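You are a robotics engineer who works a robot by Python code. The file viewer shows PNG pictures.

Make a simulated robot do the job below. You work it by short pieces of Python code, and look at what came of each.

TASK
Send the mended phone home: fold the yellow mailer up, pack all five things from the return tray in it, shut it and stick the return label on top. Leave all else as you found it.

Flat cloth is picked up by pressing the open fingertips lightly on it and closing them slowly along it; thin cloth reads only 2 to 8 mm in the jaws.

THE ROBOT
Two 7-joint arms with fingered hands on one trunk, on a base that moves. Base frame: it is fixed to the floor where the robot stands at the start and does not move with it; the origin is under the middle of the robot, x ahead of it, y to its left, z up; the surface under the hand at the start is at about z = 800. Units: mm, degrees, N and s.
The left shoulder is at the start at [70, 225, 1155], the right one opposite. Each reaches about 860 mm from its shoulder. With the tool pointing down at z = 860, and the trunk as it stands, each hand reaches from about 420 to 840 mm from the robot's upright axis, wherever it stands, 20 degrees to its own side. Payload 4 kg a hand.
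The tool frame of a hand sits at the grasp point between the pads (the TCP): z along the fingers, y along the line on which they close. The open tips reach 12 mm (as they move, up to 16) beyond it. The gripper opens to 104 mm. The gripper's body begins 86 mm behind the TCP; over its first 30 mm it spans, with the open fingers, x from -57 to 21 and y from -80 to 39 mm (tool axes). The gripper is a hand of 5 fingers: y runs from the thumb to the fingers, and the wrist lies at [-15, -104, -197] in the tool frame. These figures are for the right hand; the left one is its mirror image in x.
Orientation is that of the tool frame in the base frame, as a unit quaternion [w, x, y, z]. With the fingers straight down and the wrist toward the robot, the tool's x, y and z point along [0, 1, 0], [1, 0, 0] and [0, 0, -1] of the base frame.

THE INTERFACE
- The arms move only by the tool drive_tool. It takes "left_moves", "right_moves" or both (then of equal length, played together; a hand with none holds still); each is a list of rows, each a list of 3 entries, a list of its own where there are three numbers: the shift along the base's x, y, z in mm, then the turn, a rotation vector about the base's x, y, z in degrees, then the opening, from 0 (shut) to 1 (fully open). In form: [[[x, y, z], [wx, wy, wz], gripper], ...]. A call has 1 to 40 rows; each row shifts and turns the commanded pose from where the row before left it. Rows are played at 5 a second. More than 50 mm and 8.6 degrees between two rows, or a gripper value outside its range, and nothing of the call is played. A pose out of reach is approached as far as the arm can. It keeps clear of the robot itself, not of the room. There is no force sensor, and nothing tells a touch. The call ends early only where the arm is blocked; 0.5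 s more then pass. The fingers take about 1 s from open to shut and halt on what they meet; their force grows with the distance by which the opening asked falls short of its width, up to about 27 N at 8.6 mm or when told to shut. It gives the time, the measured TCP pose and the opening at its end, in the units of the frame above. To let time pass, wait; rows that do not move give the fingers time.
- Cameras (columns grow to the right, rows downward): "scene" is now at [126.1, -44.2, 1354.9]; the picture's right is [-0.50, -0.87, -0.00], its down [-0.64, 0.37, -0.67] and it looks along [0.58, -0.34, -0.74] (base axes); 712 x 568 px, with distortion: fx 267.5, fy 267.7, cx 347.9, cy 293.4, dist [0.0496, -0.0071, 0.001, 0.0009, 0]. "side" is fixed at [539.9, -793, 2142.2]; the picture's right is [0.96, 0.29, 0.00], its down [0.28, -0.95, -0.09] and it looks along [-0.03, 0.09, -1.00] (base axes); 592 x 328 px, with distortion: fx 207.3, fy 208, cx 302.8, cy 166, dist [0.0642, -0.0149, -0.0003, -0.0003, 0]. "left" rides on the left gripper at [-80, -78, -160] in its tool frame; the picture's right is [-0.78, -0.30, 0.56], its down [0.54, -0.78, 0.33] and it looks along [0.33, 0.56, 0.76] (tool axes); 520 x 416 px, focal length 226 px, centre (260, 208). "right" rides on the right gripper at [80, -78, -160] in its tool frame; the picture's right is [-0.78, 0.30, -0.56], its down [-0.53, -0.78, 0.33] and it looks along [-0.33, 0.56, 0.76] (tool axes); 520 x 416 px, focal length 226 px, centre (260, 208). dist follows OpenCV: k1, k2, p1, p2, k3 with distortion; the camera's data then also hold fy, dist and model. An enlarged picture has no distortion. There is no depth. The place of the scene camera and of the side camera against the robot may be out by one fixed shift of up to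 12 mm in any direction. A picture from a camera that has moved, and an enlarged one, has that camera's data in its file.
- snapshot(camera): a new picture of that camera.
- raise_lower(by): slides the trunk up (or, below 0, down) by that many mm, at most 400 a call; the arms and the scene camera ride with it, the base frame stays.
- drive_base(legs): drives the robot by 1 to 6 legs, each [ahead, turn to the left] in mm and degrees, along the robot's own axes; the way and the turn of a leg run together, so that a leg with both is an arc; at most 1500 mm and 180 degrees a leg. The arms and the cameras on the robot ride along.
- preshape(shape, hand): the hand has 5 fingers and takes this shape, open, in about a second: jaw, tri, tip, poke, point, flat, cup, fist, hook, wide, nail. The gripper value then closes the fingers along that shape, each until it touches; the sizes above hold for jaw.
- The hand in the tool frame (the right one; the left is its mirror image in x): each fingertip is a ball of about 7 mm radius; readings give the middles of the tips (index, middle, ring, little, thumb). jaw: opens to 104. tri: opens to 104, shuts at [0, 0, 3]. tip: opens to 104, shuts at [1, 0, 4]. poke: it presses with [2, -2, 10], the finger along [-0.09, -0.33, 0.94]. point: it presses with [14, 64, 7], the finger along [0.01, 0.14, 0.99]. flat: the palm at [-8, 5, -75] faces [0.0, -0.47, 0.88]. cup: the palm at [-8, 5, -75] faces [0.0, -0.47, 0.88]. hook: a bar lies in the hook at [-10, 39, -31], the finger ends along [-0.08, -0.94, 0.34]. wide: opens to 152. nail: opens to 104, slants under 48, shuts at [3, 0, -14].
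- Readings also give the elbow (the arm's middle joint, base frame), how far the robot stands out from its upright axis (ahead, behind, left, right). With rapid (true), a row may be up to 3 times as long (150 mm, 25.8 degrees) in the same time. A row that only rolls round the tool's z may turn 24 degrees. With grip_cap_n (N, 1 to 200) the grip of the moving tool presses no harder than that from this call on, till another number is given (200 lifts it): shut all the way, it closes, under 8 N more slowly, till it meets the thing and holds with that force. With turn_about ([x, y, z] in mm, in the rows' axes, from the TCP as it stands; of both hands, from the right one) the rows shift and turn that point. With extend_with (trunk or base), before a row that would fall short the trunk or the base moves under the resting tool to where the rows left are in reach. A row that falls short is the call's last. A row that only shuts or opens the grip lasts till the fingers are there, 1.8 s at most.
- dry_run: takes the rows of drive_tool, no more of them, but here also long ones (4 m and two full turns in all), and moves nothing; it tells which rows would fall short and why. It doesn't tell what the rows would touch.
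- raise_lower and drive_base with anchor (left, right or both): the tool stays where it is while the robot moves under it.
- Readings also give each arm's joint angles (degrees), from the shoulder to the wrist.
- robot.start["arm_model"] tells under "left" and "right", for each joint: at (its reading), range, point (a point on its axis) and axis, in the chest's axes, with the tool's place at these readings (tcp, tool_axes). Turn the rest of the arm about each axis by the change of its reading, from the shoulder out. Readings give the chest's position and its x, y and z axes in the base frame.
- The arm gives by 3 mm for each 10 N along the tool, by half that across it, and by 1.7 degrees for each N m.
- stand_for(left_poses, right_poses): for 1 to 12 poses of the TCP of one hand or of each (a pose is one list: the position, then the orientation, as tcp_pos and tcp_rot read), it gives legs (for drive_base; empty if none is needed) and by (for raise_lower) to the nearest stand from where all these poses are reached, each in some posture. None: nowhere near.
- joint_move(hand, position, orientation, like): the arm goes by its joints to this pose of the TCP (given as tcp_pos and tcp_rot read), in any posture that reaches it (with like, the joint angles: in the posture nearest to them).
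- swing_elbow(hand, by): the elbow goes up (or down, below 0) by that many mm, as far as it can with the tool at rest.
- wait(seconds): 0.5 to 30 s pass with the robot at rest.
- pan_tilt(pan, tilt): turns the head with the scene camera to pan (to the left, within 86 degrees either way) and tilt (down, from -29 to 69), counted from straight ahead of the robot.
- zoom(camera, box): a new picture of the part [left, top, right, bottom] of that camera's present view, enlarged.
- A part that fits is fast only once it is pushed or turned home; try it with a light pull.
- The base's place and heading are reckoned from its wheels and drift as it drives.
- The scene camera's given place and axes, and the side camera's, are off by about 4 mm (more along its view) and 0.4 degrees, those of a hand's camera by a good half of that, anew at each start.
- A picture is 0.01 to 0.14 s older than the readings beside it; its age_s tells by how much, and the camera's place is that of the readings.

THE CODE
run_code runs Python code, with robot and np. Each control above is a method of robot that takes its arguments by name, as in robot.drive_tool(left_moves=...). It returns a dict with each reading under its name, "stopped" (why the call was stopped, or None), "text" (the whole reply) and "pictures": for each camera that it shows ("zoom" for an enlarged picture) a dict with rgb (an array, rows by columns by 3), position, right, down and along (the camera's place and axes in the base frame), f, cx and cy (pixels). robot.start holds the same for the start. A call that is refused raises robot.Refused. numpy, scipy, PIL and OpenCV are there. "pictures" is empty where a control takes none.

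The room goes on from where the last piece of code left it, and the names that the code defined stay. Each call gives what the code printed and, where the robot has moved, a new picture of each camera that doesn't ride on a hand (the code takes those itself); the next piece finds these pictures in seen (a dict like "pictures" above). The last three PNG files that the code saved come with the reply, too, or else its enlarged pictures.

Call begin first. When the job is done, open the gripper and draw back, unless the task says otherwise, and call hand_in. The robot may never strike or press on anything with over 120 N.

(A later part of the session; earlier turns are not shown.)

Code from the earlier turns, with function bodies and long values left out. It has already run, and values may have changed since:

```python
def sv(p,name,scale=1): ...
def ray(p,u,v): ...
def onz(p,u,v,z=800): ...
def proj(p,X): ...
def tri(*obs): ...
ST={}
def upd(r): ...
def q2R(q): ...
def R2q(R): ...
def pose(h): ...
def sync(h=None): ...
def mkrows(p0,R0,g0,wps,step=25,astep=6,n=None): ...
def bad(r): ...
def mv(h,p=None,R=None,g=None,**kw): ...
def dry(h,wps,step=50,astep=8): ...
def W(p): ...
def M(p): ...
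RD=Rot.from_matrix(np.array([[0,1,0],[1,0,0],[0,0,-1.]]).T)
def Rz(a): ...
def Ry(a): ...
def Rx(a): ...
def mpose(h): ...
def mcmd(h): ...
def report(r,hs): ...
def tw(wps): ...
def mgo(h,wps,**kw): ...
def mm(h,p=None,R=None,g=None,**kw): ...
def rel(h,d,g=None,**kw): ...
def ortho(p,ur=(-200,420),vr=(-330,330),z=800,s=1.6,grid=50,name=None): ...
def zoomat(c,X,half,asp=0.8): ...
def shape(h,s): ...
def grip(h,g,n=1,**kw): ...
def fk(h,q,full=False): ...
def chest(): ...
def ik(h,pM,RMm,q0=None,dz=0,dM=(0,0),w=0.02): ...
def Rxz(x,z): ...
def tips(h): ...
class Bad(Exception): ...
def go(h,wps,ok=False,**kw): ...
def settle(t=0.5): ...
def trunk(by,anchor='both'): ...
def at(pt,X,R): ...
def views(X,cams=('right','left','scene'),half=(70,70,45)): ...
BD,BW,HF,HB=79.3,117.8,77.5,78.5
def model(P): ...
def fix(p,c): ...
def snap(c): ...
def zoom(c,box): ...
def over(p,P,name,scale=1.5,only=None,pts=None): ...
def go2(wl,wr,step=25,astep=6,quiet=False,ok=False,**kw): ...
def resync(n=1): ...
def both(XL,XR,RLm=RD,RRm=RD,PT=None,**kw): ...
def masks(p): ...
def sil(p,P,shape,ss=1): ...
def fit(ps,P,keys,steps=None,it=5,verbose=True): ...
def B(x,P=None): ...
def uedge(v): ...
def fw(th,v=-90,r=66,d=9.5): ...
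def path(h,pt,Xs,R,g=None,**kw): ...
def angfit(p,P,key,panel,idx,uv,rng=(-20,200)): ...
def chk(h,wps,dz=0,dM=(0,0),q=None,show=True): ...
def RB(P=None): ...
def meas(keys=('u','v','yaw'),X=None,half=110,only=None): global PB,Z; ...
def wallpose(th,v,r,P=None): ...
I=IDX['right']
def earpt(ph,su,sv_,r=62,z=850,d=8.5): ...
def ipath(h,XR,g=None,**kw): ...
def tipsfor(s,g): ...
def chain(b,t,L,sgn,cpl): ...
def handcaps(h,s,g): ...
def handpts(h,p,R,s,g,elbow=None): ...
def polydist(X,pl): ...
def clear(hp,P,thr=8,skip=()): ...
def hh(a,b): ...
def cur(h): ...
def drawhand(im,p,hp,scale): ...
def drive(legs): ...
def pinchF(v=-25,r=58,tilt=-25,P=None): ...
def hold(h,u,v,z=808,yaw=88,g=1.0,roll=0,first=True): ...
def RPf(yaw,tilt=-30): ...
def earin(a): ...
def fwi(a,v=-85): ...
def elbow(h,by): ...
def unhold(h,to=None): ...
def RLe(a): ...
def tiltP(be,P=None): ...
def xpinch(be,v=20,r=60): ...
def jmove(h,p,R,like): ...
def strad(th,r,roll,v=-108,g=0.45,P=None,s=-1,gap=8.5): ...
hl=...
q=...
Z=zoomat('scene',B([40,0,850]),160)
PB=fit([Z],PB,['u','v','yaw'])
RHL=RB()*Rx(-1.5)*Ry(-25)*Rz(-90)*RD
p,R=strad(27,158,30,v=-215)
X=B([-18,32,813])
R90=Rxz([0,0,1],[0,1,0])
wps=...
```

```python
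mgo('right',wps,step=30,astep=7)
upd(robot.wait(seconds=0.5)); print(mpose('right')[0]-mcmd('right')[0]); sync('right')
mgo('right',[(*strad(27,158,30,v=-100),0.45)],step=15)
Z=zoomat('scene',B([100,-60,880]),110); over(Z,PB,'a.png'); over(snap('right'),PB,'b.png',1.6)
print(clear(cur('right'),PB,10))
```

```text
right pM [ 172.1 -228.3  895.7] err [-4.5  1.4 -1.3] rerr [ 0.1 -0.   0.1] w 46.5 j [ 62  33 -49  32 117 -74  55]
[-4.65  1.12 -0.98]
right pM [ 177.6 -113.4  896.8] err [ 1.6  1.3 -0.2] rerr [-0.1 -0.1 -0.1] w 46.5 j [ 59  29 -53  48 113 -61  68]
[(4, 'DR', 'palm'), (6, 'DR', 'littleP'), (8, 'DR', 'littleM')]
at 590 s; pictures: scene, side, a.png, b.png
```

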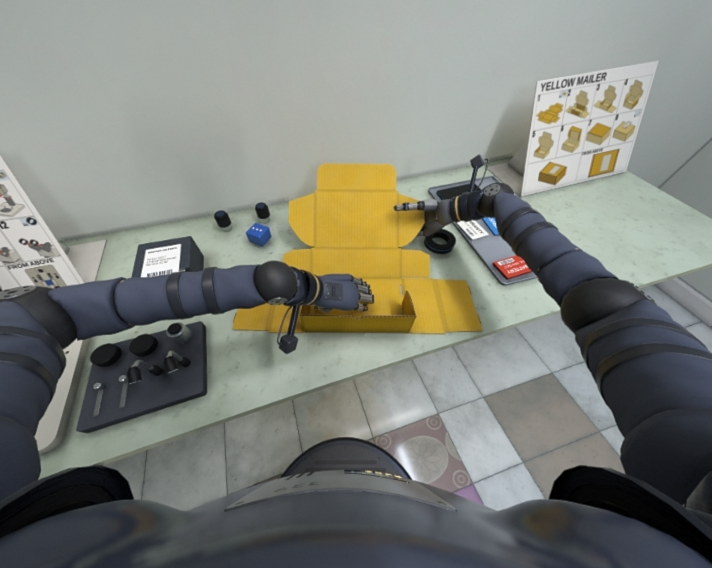

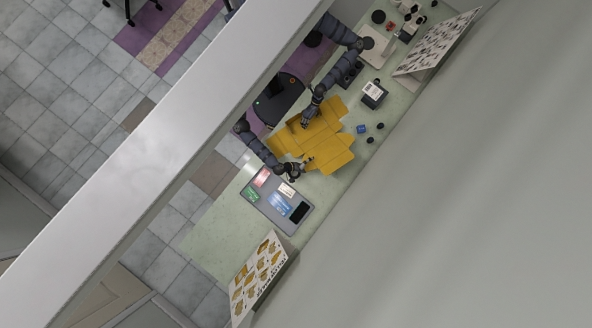

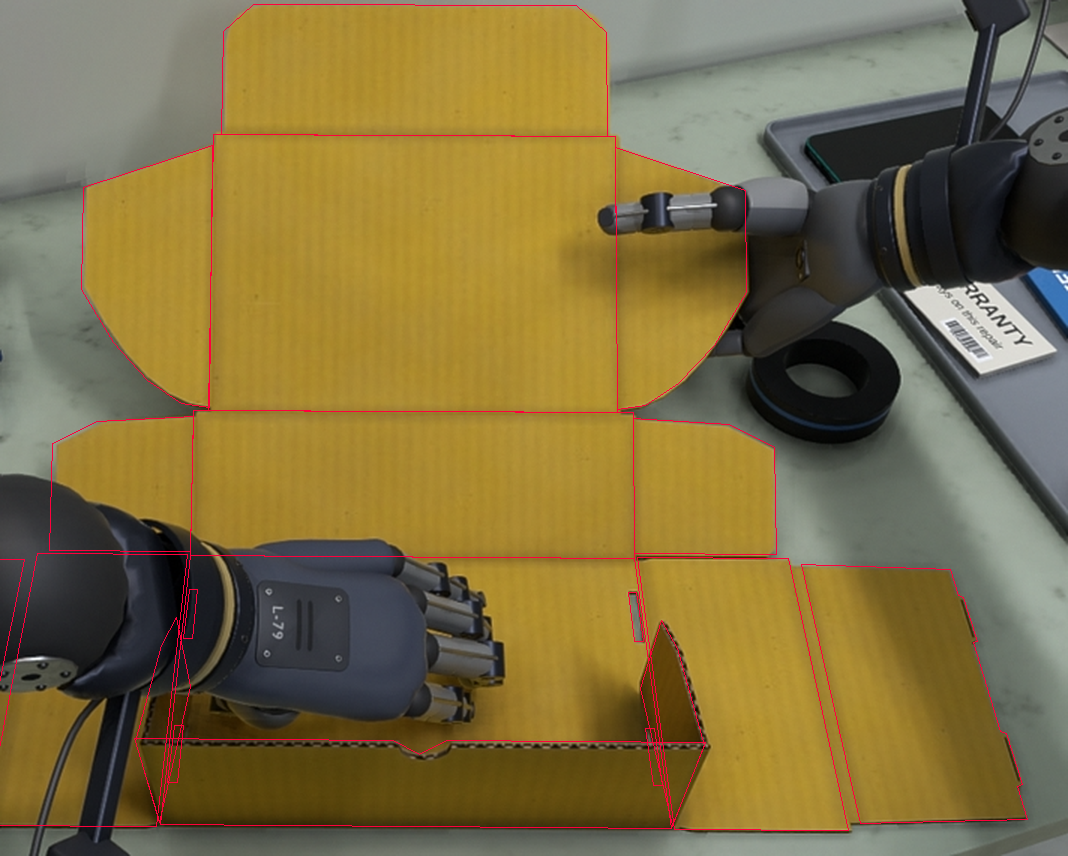

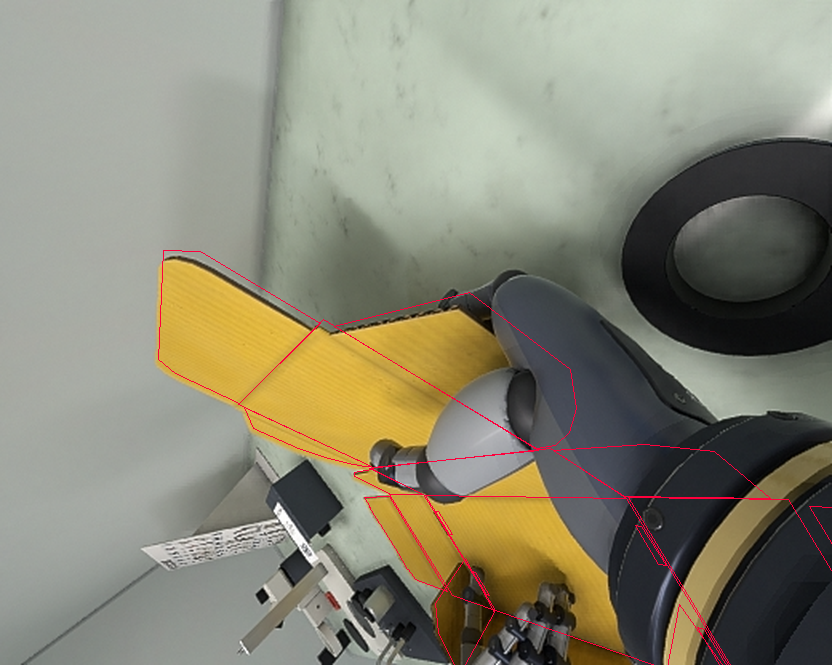

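```python
def sp(th): 
    r=np.interp(th,[27,45,70,90,125],[158,148,128,118,115]); roll=np.interp(th,[27,35,90,125],[30,35,88,104])
    return (*strad(th,r,roll,v=np.interp(th,[27,45,70],[-100,-103,-100])),0.45)
mgo('right',[sp(t) for t in (32,38,44,50,56,62,68,74,80,86,92)],step=18,astep=7)
PB['B']=90;PB['L']=5
Z=zoomat('scene',B([20,-20,920]),170); PB=fit([Z],PB,['u','v','yaw','B','L']); over(Z,PB,'a.png'); over(snap('right'),PB,'b.png',1.6)
print(M(ST['right_elbow']),tips('left')[[0,4]])
```

```text
right pM [  12.7 -117.3  928.7] err [ 1.4 -1.8 -1.9] rerr [-0.3 -0.4  0.1] w 47.0 j [ 11  40 -21  99 123 -31  10]
{'u': -42.0, 'v': -13.0, 'yaw': -0.5, 'F': 90, 'FR': 95, 'FL': 96, 'B': 96.0, 'L': -7.0} cost 2537
[-380.71 -423.1   909.6 ] [[-66.34 -41.2  808.82]
 [-62.03  77.31 811.36]]
at 596 s; pictures: scene, side, a.png, b.png
```

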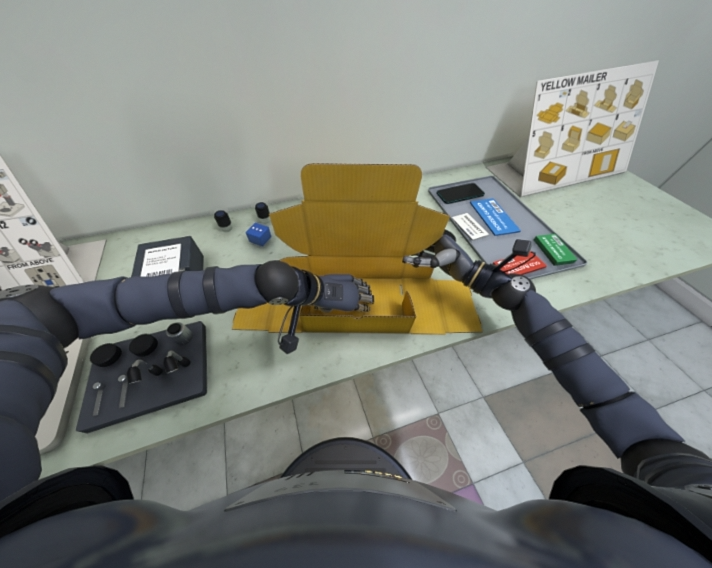

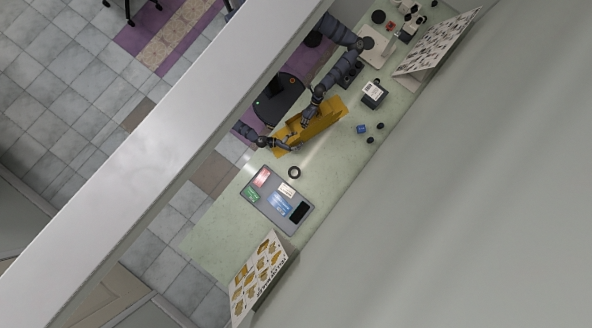

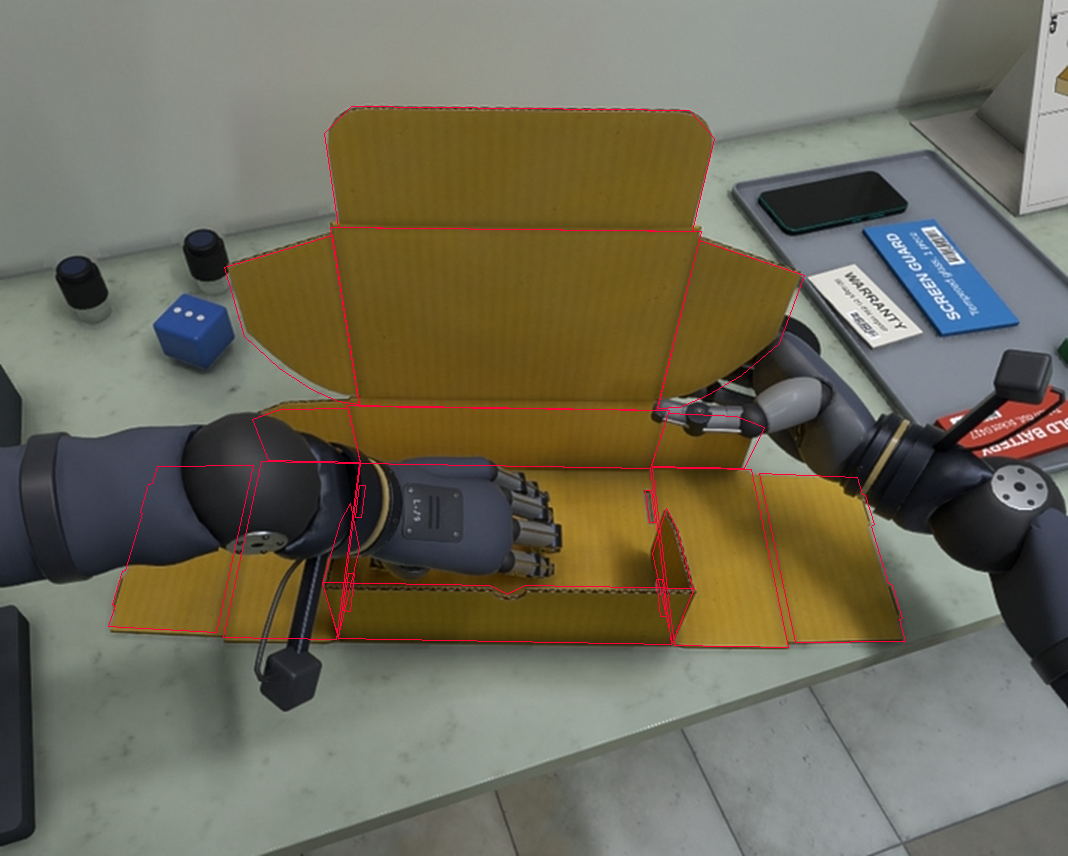

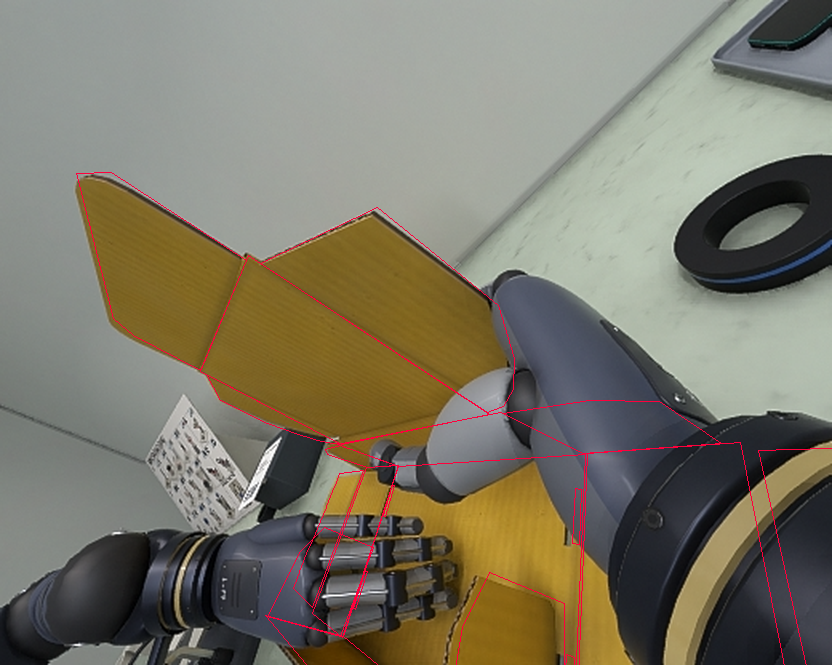

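```python
mgo('right',[sp(t) for t in (98,104,110,116,122)],step=12,astep=5)
upd(robot.wait(seconds=3))
PB['B']=118;PB['L']=3
Z=zoomat('scene',B([20,-20,920]),170); p=snap('right'); PB=fit([Z,p],PB,['u','v','yaw','B','L']); over(Z,PB,'a.png'); over(p,PB,'b.png',1.6)
print(M(ST['right_elbow']),tips('left')[[0,4]])
```

```text
right pM [ -47.2 -117.8  908.8] err [ 2.3 -0.9  1.5] rerr [-0.4 -0.7  0.2] w 46.8 j [ -4  31  -8 103 127 -39 -15]
{'u': -53.0, 'v': -7.0, 'yaw': -0.3, 'F': 90, 'FR': 95, 'FL': 96, 'B': 118.5, 'L': 4.0} cost 12051
[-450.45 -384.63  870.1 ] [[-64.38 -34.47 809.65]
 [-61.57  75.98 810.61]]
at 604 s; pictures: scene, side, a.png, b.png
```

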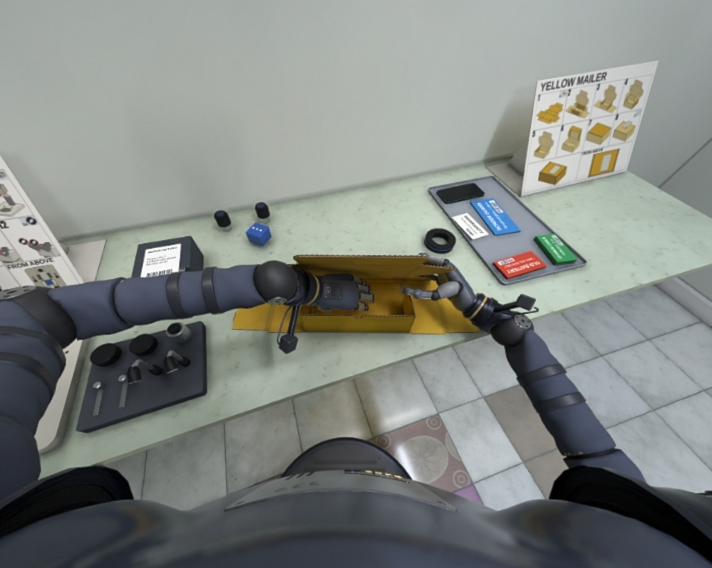

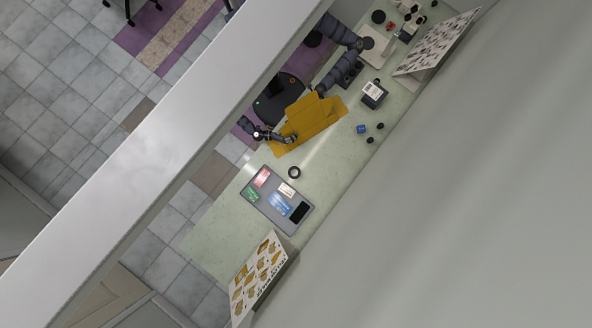

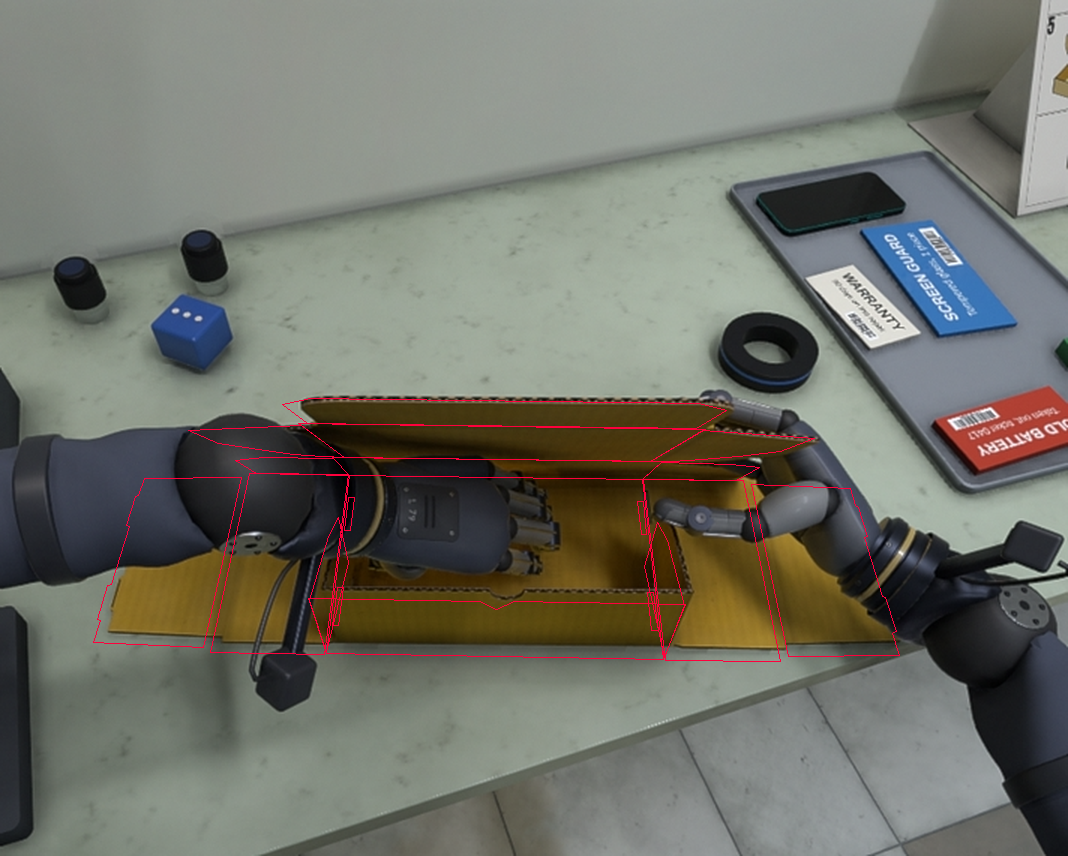

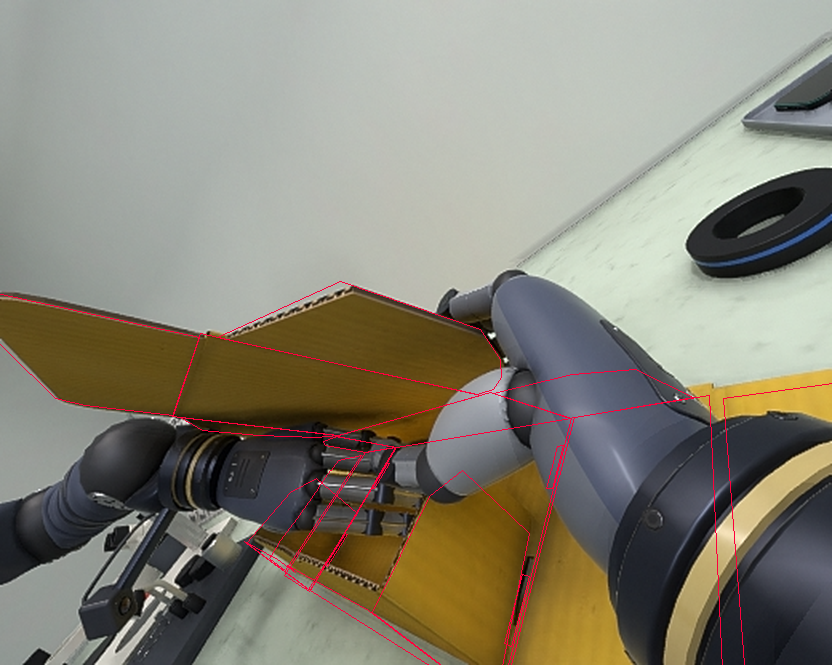

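```python
PB.update(u=-42.5,v=-12.5,yaw=0)
upd(robot.wait(seconds=25))
mgo('right',[sp(t) for t in (116,108,100,92,84)],step=12,astep=5)
upd(robot.wait(seconds=1))
PB['B']=95;PB['L']=3
Z=zoomat('scene',B([20,-20,920]),170); p=snap('right'); PB=fit([Z,p],PB,['B','L']); over(Z,PB,'a.png'); over(p,PB,'b.png',1.6)
```

```text
right pM [  31.9 -116.7  935.7] err [ 2.6 -0.2  0.2] rerr [0.3 0.2 0.2] w 46.8 j [ 18  44 -28  98 121 -29  22]
{'u': -42.5, 'v': -12.5, 'yaw': 0, 'F': 90, 'FR': 95, 'FL': 96, 'B': 96.0, 'L': 0.0} cost 9300
at 635 s; pictures: scene, side, a.png, b.png
```

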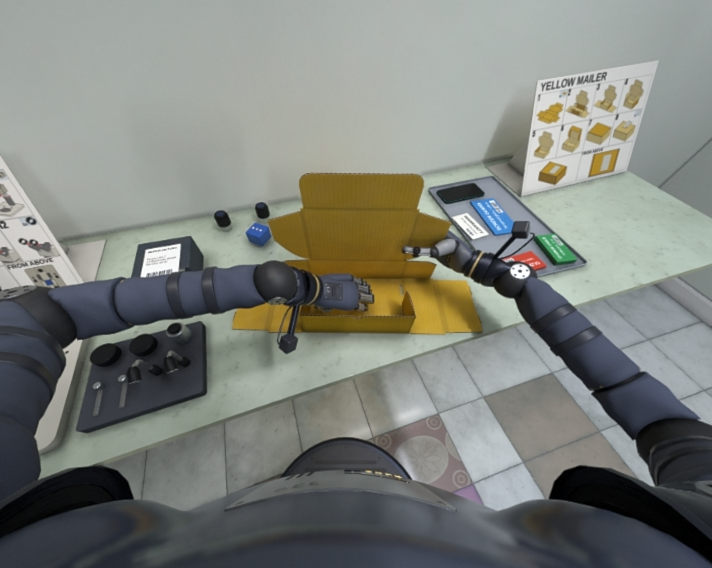

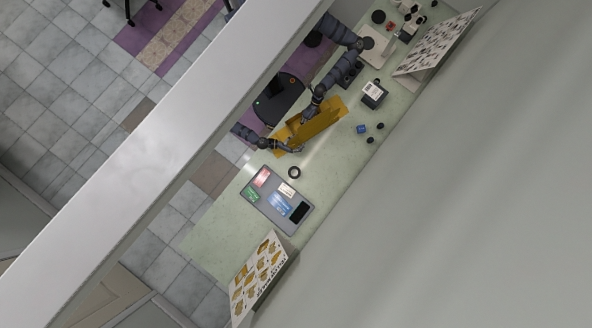

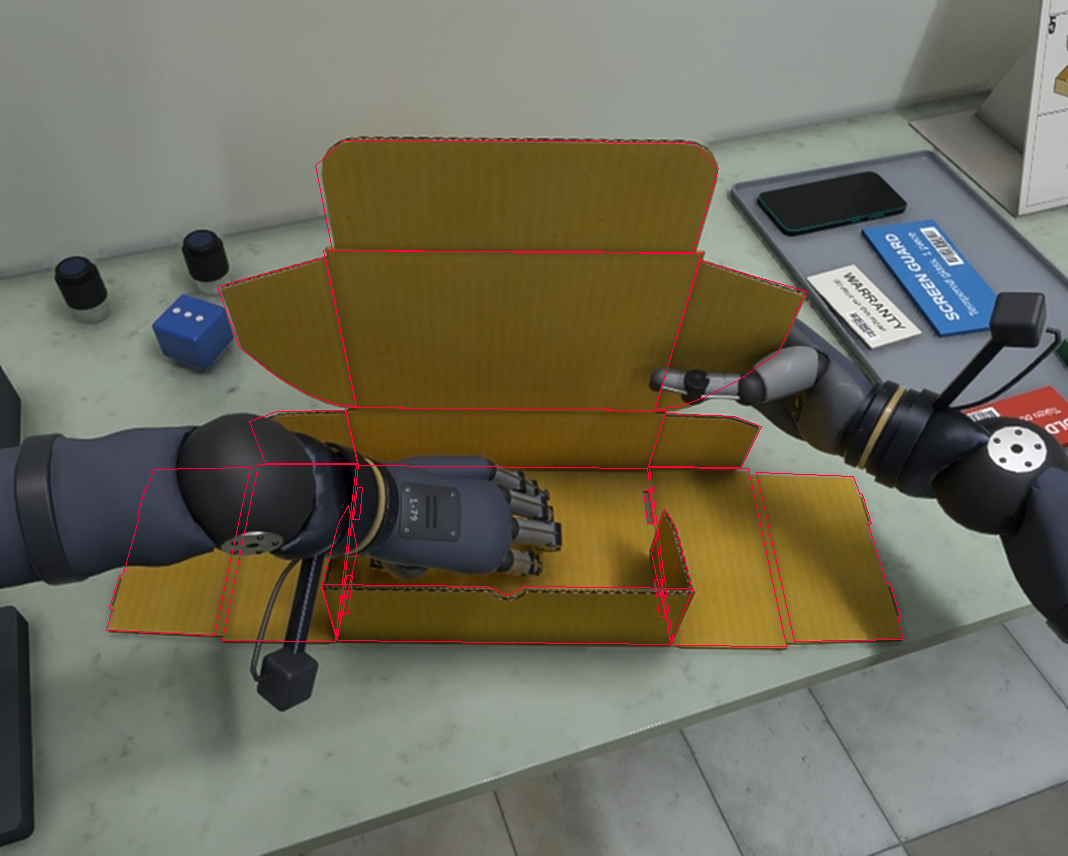

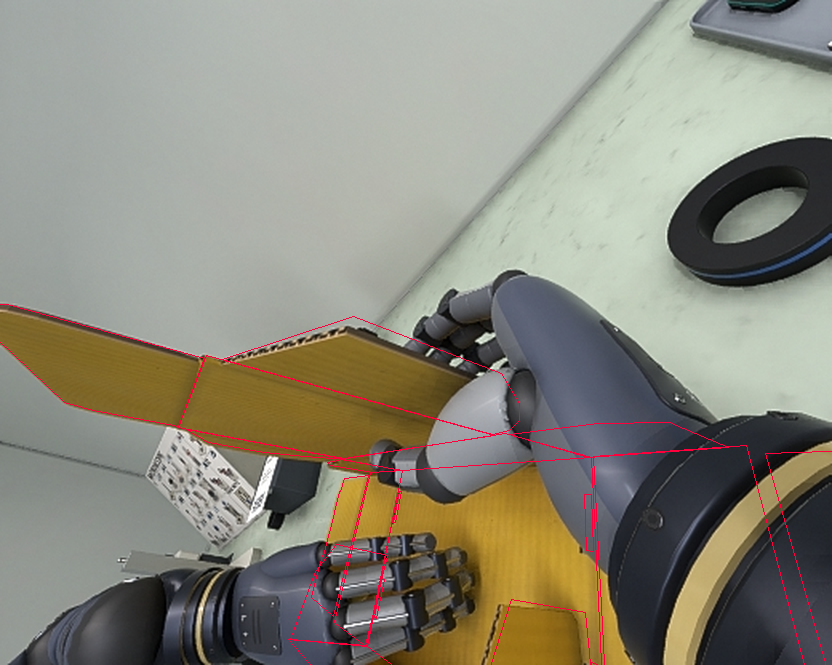

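```python
mgo('right',[(*strad(t,116,82,v=-100),0.45) for t in (76,68,62,68,76)],step=10,astep=5)
p,R=mcmd('right')
mgo('right',[(p+[0,-110,0],None,None)],step=20)
Z=zoomat('scene',B([20,-20,920]),170); p=snap('right'); PB=fit([Z,p],PB,['B','L']); over(Z,PB,'a.png'); over(p,PB,'b.png',1.6)
def bear(a,sv_,r=60,z=848,tilt=-22): return earpt(a,1,sv_,r=r,z=z),RPf(-sv_*np.interp(a,[0,60,120],[98,92,68]),tilt)
q=[50,40,-50,70,70,-30,-20]
for a in (-20,0,30,60,90,105,119):
    X,R=bear(a,-1); p=at(I,X,R); q,e,pts=ik('right',p,R,q); hp=handpts('right',p,R,'point',1,pts[0])
    print(a,q,e,hh(hp,cur('left')),clear(hp,dict(PB,B=92,BR=max(a,0)),8))
```

```text
right pM [  46.  -118.8  926.2] err [ 1.5 -2.3 -0.4] rerr [ 0.2 -0.   0.3] w 47.3 j [ 20  42 -28  93 122 -31  19]
right pM [  47.4 -227.8  926. ] err [ 2.9 -1.3 -0.6] rerr [ 0.2 -0.   0.3] w 47.3 j [ 16  46 -16  84 131 -47  11]
{'u': -42.5, 'v': -12.5, 'yaw': 0, 'F': 90, 'FR': 95, 'FL': 96, 'B': 89.0, 'L': -3.5} cost 4661
-20 [  64.   24.  -35.   20.   98. -101. -108.] 0.1 (160, 'index', 'little') []
0 [  56.   29.  -33.   36.  101. -100. -101.] 0.0 (156, 'index', 'little') [(2, 'BR', 'index'), (4, 'BR', 'indexM')]
30 [ 45.  36. -29.  57. 104. -94. -91.] 0.0 (139, 'index', 'ringM') [(2, 'BR', 'index'), (8, 'BR', 'indexM')]
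60 [ 36.  40. -26.  71. 106. -88. -83.] 0.0 (114, 'index', 'ringM') [(1, 'BR', 'index')]
90 [ 24.  44. -22.  89. 102. -73. -69.] 0.0 (83, 'index', 'ringM') [(0, 'BR', 'index')]
105 [ 19.  45. -21.  96.  98. -65. -62.] 0.0 (68, 'index', 'ringM') [(0, 'BR', 'index')]
119 [ 16.  45. -21. 102.  93. -59. -54.] 0.0 (55, 'index', 'ringM') [(0, 'BR', 'index')]
at 642 s; pictures: scene, side, a.png, b.png
```

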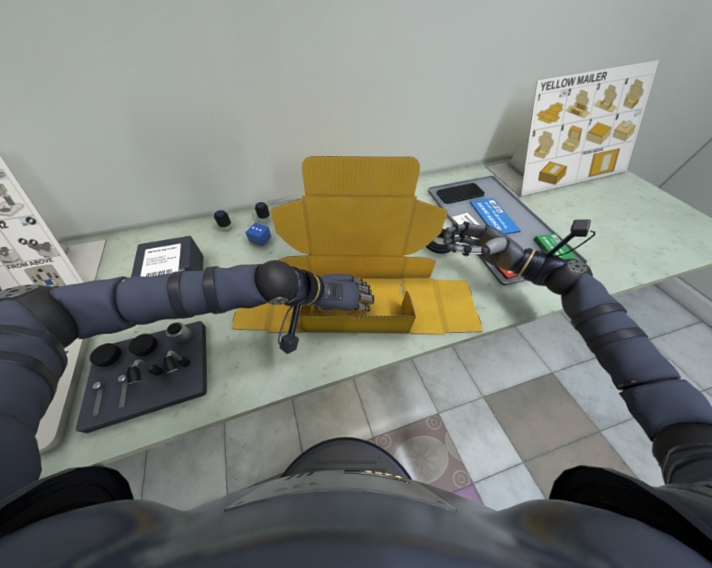

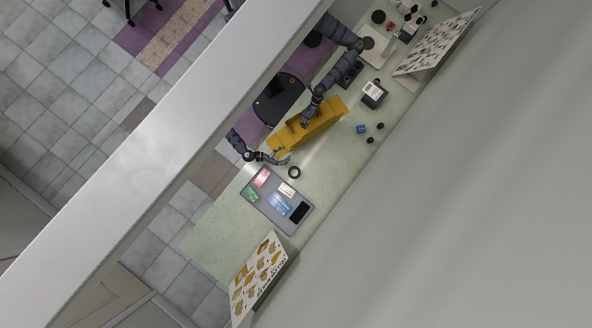

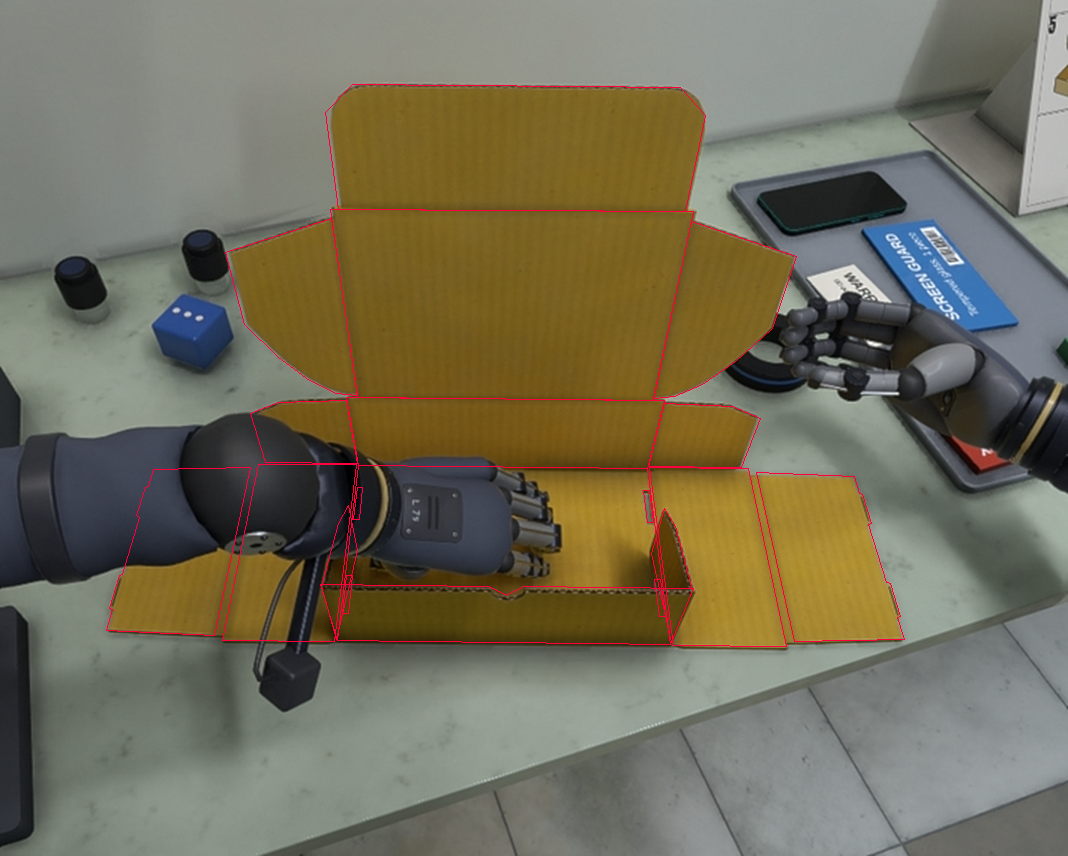

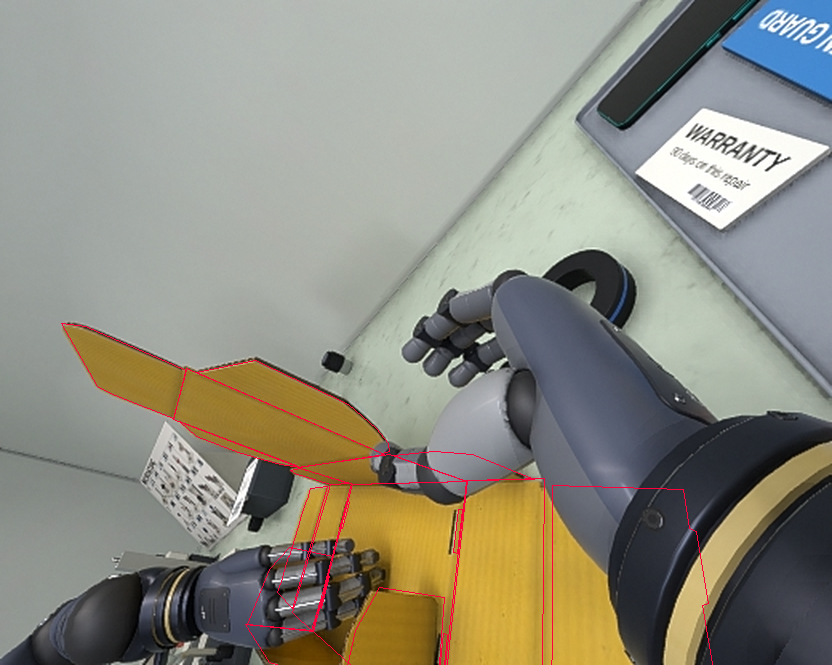

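```python
def bear(a,sv_,r=60,z=848,tilt=-22): return earpt(a,1,sv_,r=r,z=z),RPf(-sv_*np.interp(a,[0,60,120],[90,88,68]),tilt)
mm('right',[20,-280,950],step=25)
shape('right','point')
X,R=bear(-14,-1)
ipath('right',[(X+[-20,-60,50],R),(X+[0,-40,0],R)],step=25,astep=7)
upd(robot.wait(seconds=0.5)); print(mpose('right')[0]-mcmd('right')[0]); sync('right')
ipath('right',[(X,R)],step=15)
for aa in ([0,12,25],[40,55,70],[85,100,111,119]):
    ipath('right',[bear(a,-1) for a in aa],step=12,astep=5)
    if np.linalg.norm(mpose('right')[0]-mcmd('right')[0])>5: break
PB['BR']=aa[-1]
Z=zoomat('scene',B([20,-60,850]),100); over(Z,PB,'a.png'); over(snap('right'),PB,'b.png',1.6)
```

```text
right pM [  22.  -279.6  952.1] err [2.  0.4 2.1] rerr [0.2 0.1 0.2] w 47.3 j [ 11  52 -10  85 137 -51  11]
right pM [  74.9 -285.1  824.5] err [ 1.6 -0.3 -1. ] rerr [ 0.   0.2 -0.1] w 96.1 j [  55   32  -30   34  100  -97 -100]
[ 1.58 -0.43 -0.91]
right pM [  76.1 -245.   826.3] err [ 2.8 -0.2  0.8] rerr [-0.3 -0.4  0.3] w 96.1 j [ 51  32 -29  44 100 -93 -94]
right pM [  32.9 -246.5  825.5] err [ 1.   0.3 -0. ] rerr [-0.3  0.1 -0.1] w 96.1 j [ 41  39 -27  62 104 -89 -86]
right pM [  -3.1 -220.3  829.3] err [ 5.4 -2.2  3.8] rerr [ 0.7 -0.3 -1.2] w 96.1 j [ 29  43 -23  81 105 -79 -76]
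at 657 s; pictures: scene, side, a.png, b.png
```

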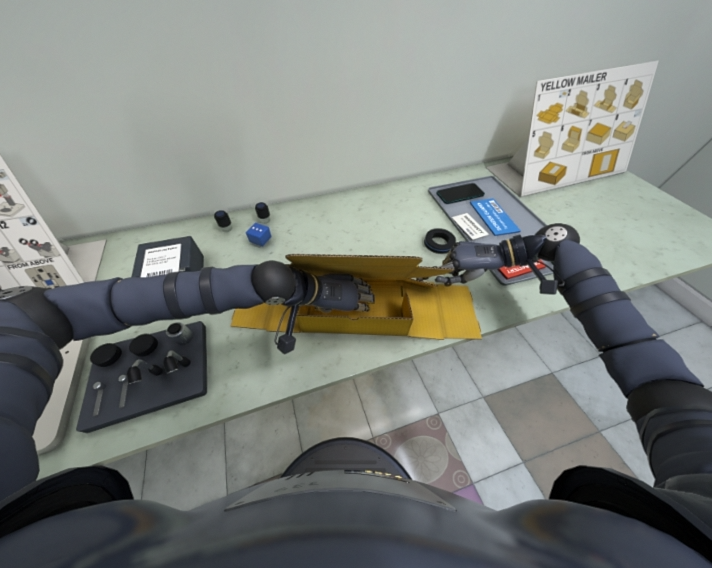

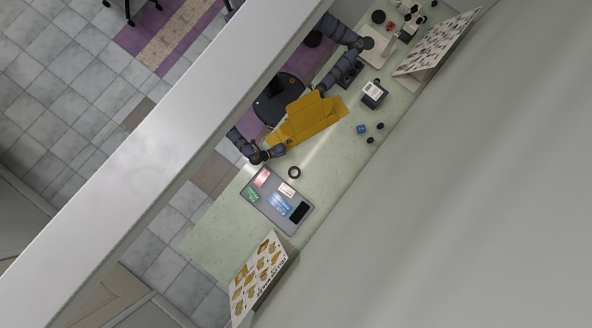

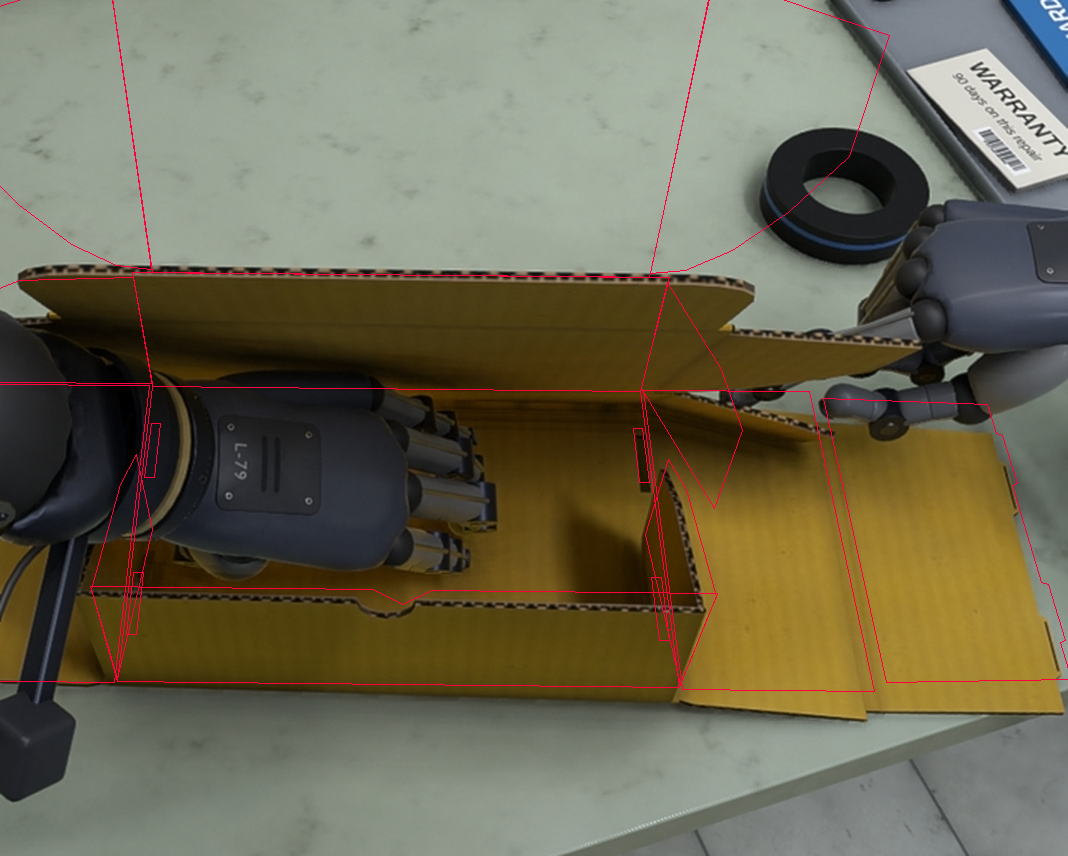

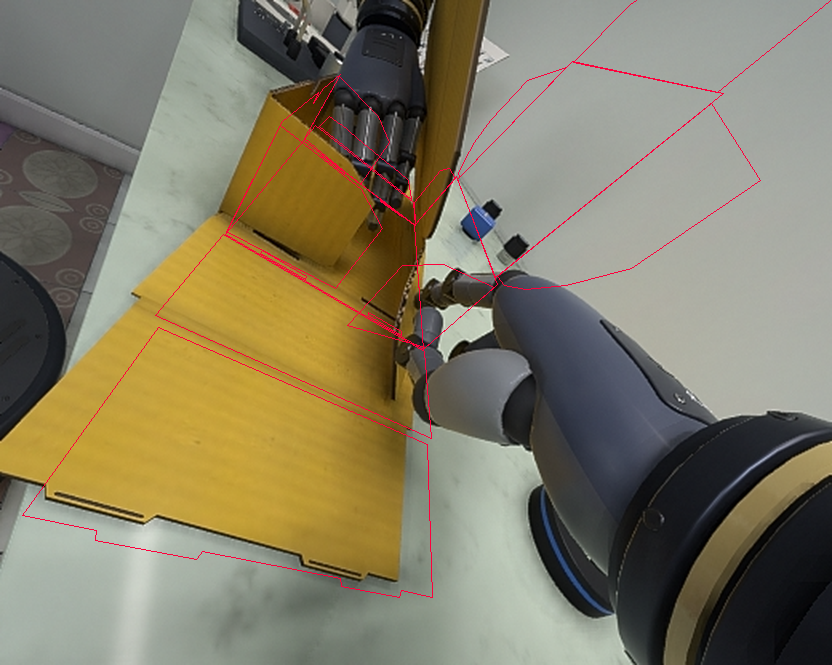

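```python
ipath('right',[bear(a,-1) for a in (55,40,25,10,-8,-20)],step=14,astep=5)
upd(robot.wait(seconds=1))
PB['BR']=5;PB['B']=98;PB['L']=0
Z=zoomat('scene',B([20,-20,920]),170); p=snap('right'); PB=fit([Z],PB,['u','v','yaw','B']); over(Z,PB,'a.png'); over(p,PB,'b.png',1.6)
```

```text
right pM [  80.3 -242.   825.4] err [ 1.2  0.1 -0.1] rerr [ 0.  -0.2  0.2] w 0.0 j [ 52  31 -30  42 100 -93 -94]
{'u': -48.8, 'v': -8.5, 'yaw': -3.4, 'F': 90, 'FR': 95, 'FL': 96, 'B': 97.5, 'L': 0, 'BR': 5} cost 1346
at 663 s; pictures: scene, side, a.png, b.png
```

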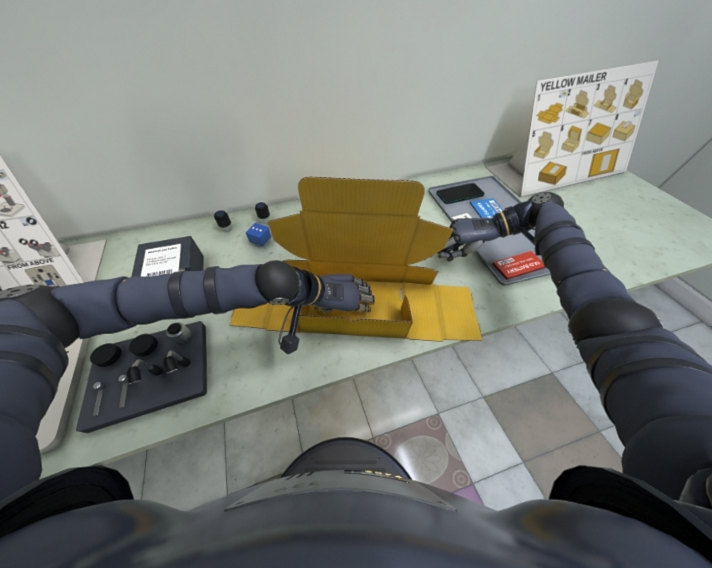

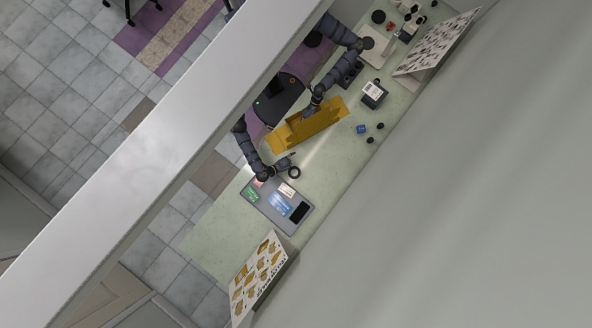

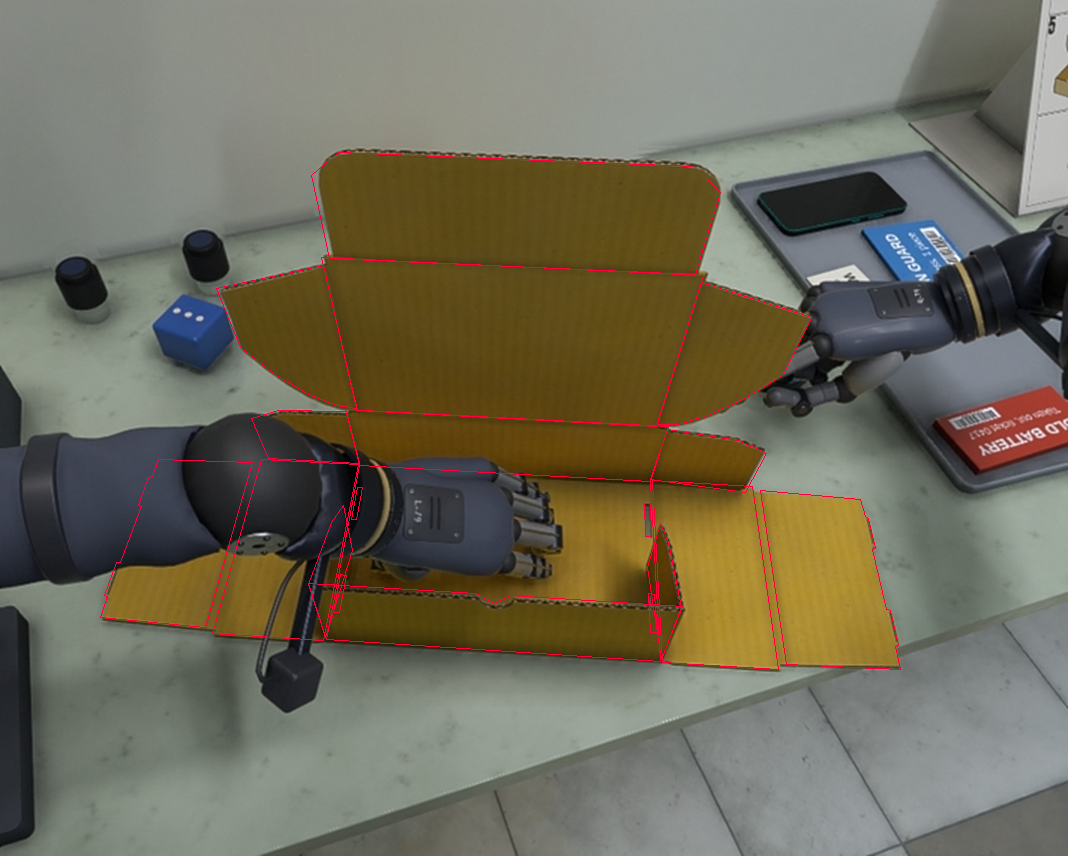

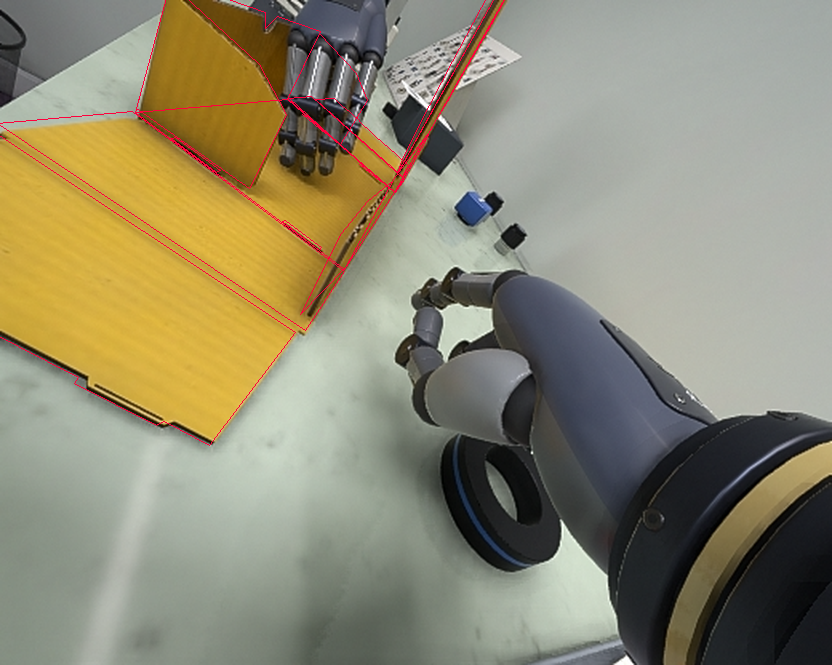

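```python
RV=RB()*Rx(-0.5)*Ry(-4)*Rz(-90)*RD
for u in (24,27,30):
    print(u,[c for c in clear(handpts('left',B([u,18,814]),RV,'jaw',1),dict(PB,B=88,L=0),6) if c[1] not in('base','table')])
p,R=mcmd('left')
mgo('left',[(p+[3,0,14],None,None),(B([0,18,824]),RB()*Ry(-12)*Rz(-90)*RD,None),(B([5,18,824]),RV,None)],step=8,astep=4)
upd(robot.wait(seconds=0.5)); sync('left')
mm('left',B([5,18,809]),RV,step=8)
```

```text
24 [(4, 'L', 'palm')]
27 [(1, 'L', 'palm'), (4, 'B', 'little'), (4, 'B', 'littleM'), (5, 'B', 'littleP'), (5, 'L', 'littleP')]
30 [(-2, 'L', 'palm'), (1, 'B', 'little'), (1, 'B', 'littleM'), (2, 'B', 'littleP'), (2, 'L', 'littleP')]
left pM [-43.9   9.7 825. ] err [-1.2  0.5  1. ] rerr [-0.1  0.2  0.4] w 97.1 j [ 69  31 -86  96  89 -51 -36]
left pM [-42.5   8.8 812.4] err [ 0.2 -0.3  3.4] rerr [-0.7 -0.2  0. ] w 96.3 j [ 68  30 -87  94  90 -49 -38]
at 669 s; pictures: scene, side
```

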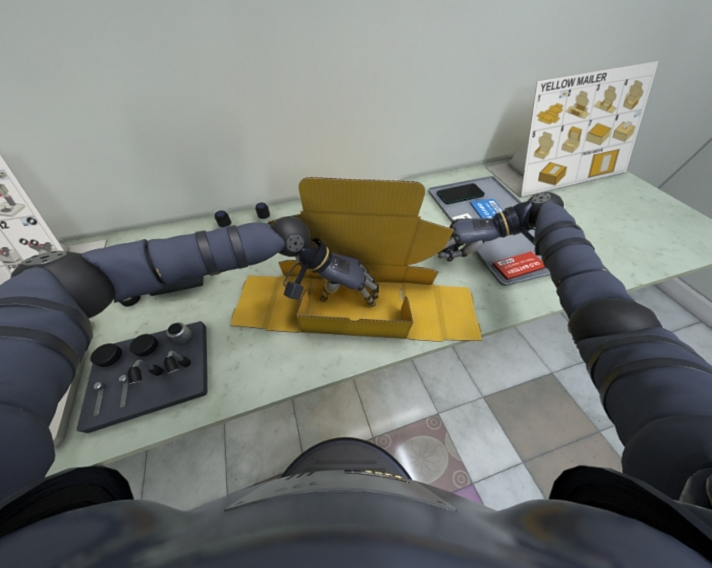

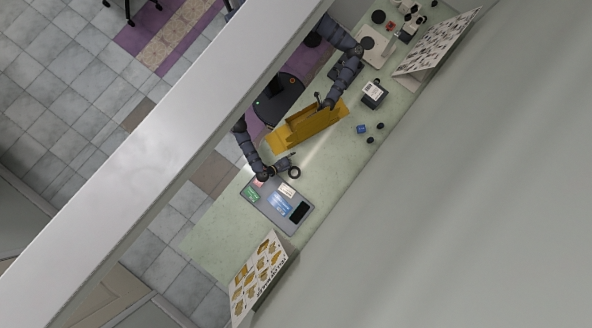

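```python
RV=RB()*Rx(-0.5)*Ry(-6)*Rz(-90)*RD
mm('left',B([36,18,809]),RV,step=6)
PB['B']=87;PB['L']=0
Z=zoomat('scene',B([20,-20,920]),170); p=snap('right'); PB=fit([Z],PB,['u','v','yaw']); PB=fit([Z,p],PB,['B','L']); over(Z,PB,'a.png'); over(p,PB,'b.png',1.6)
sv(zoomat('right',B([70,-30,850]),70),'c.png',1.6)
```

```text
left pM [-13.2   7.5 812.5] err [-1.4  0.1  3.5] rerr [-0.2  0.  -0.2] w 92.5 j [ 68  28 -86  88  91 -50 -43]
{'u': -45.8, 'v': -9.8, 'yaw': -3.4, 'F': 90, 'FR': 95, 'FL': 96, 'B': 87, 'L': 0, 'BR': 5} cost 1701
{'u': -45.8, 'v': -9.8, 'yaw': -3.4, 'F': 90, 'FR': 95, 'FL': 96, 'B': 86.5, 'L': 0, 'BR': 5} cost 4752
at 674 s; pictures: scene, side, a.png, b.png, c.png
```

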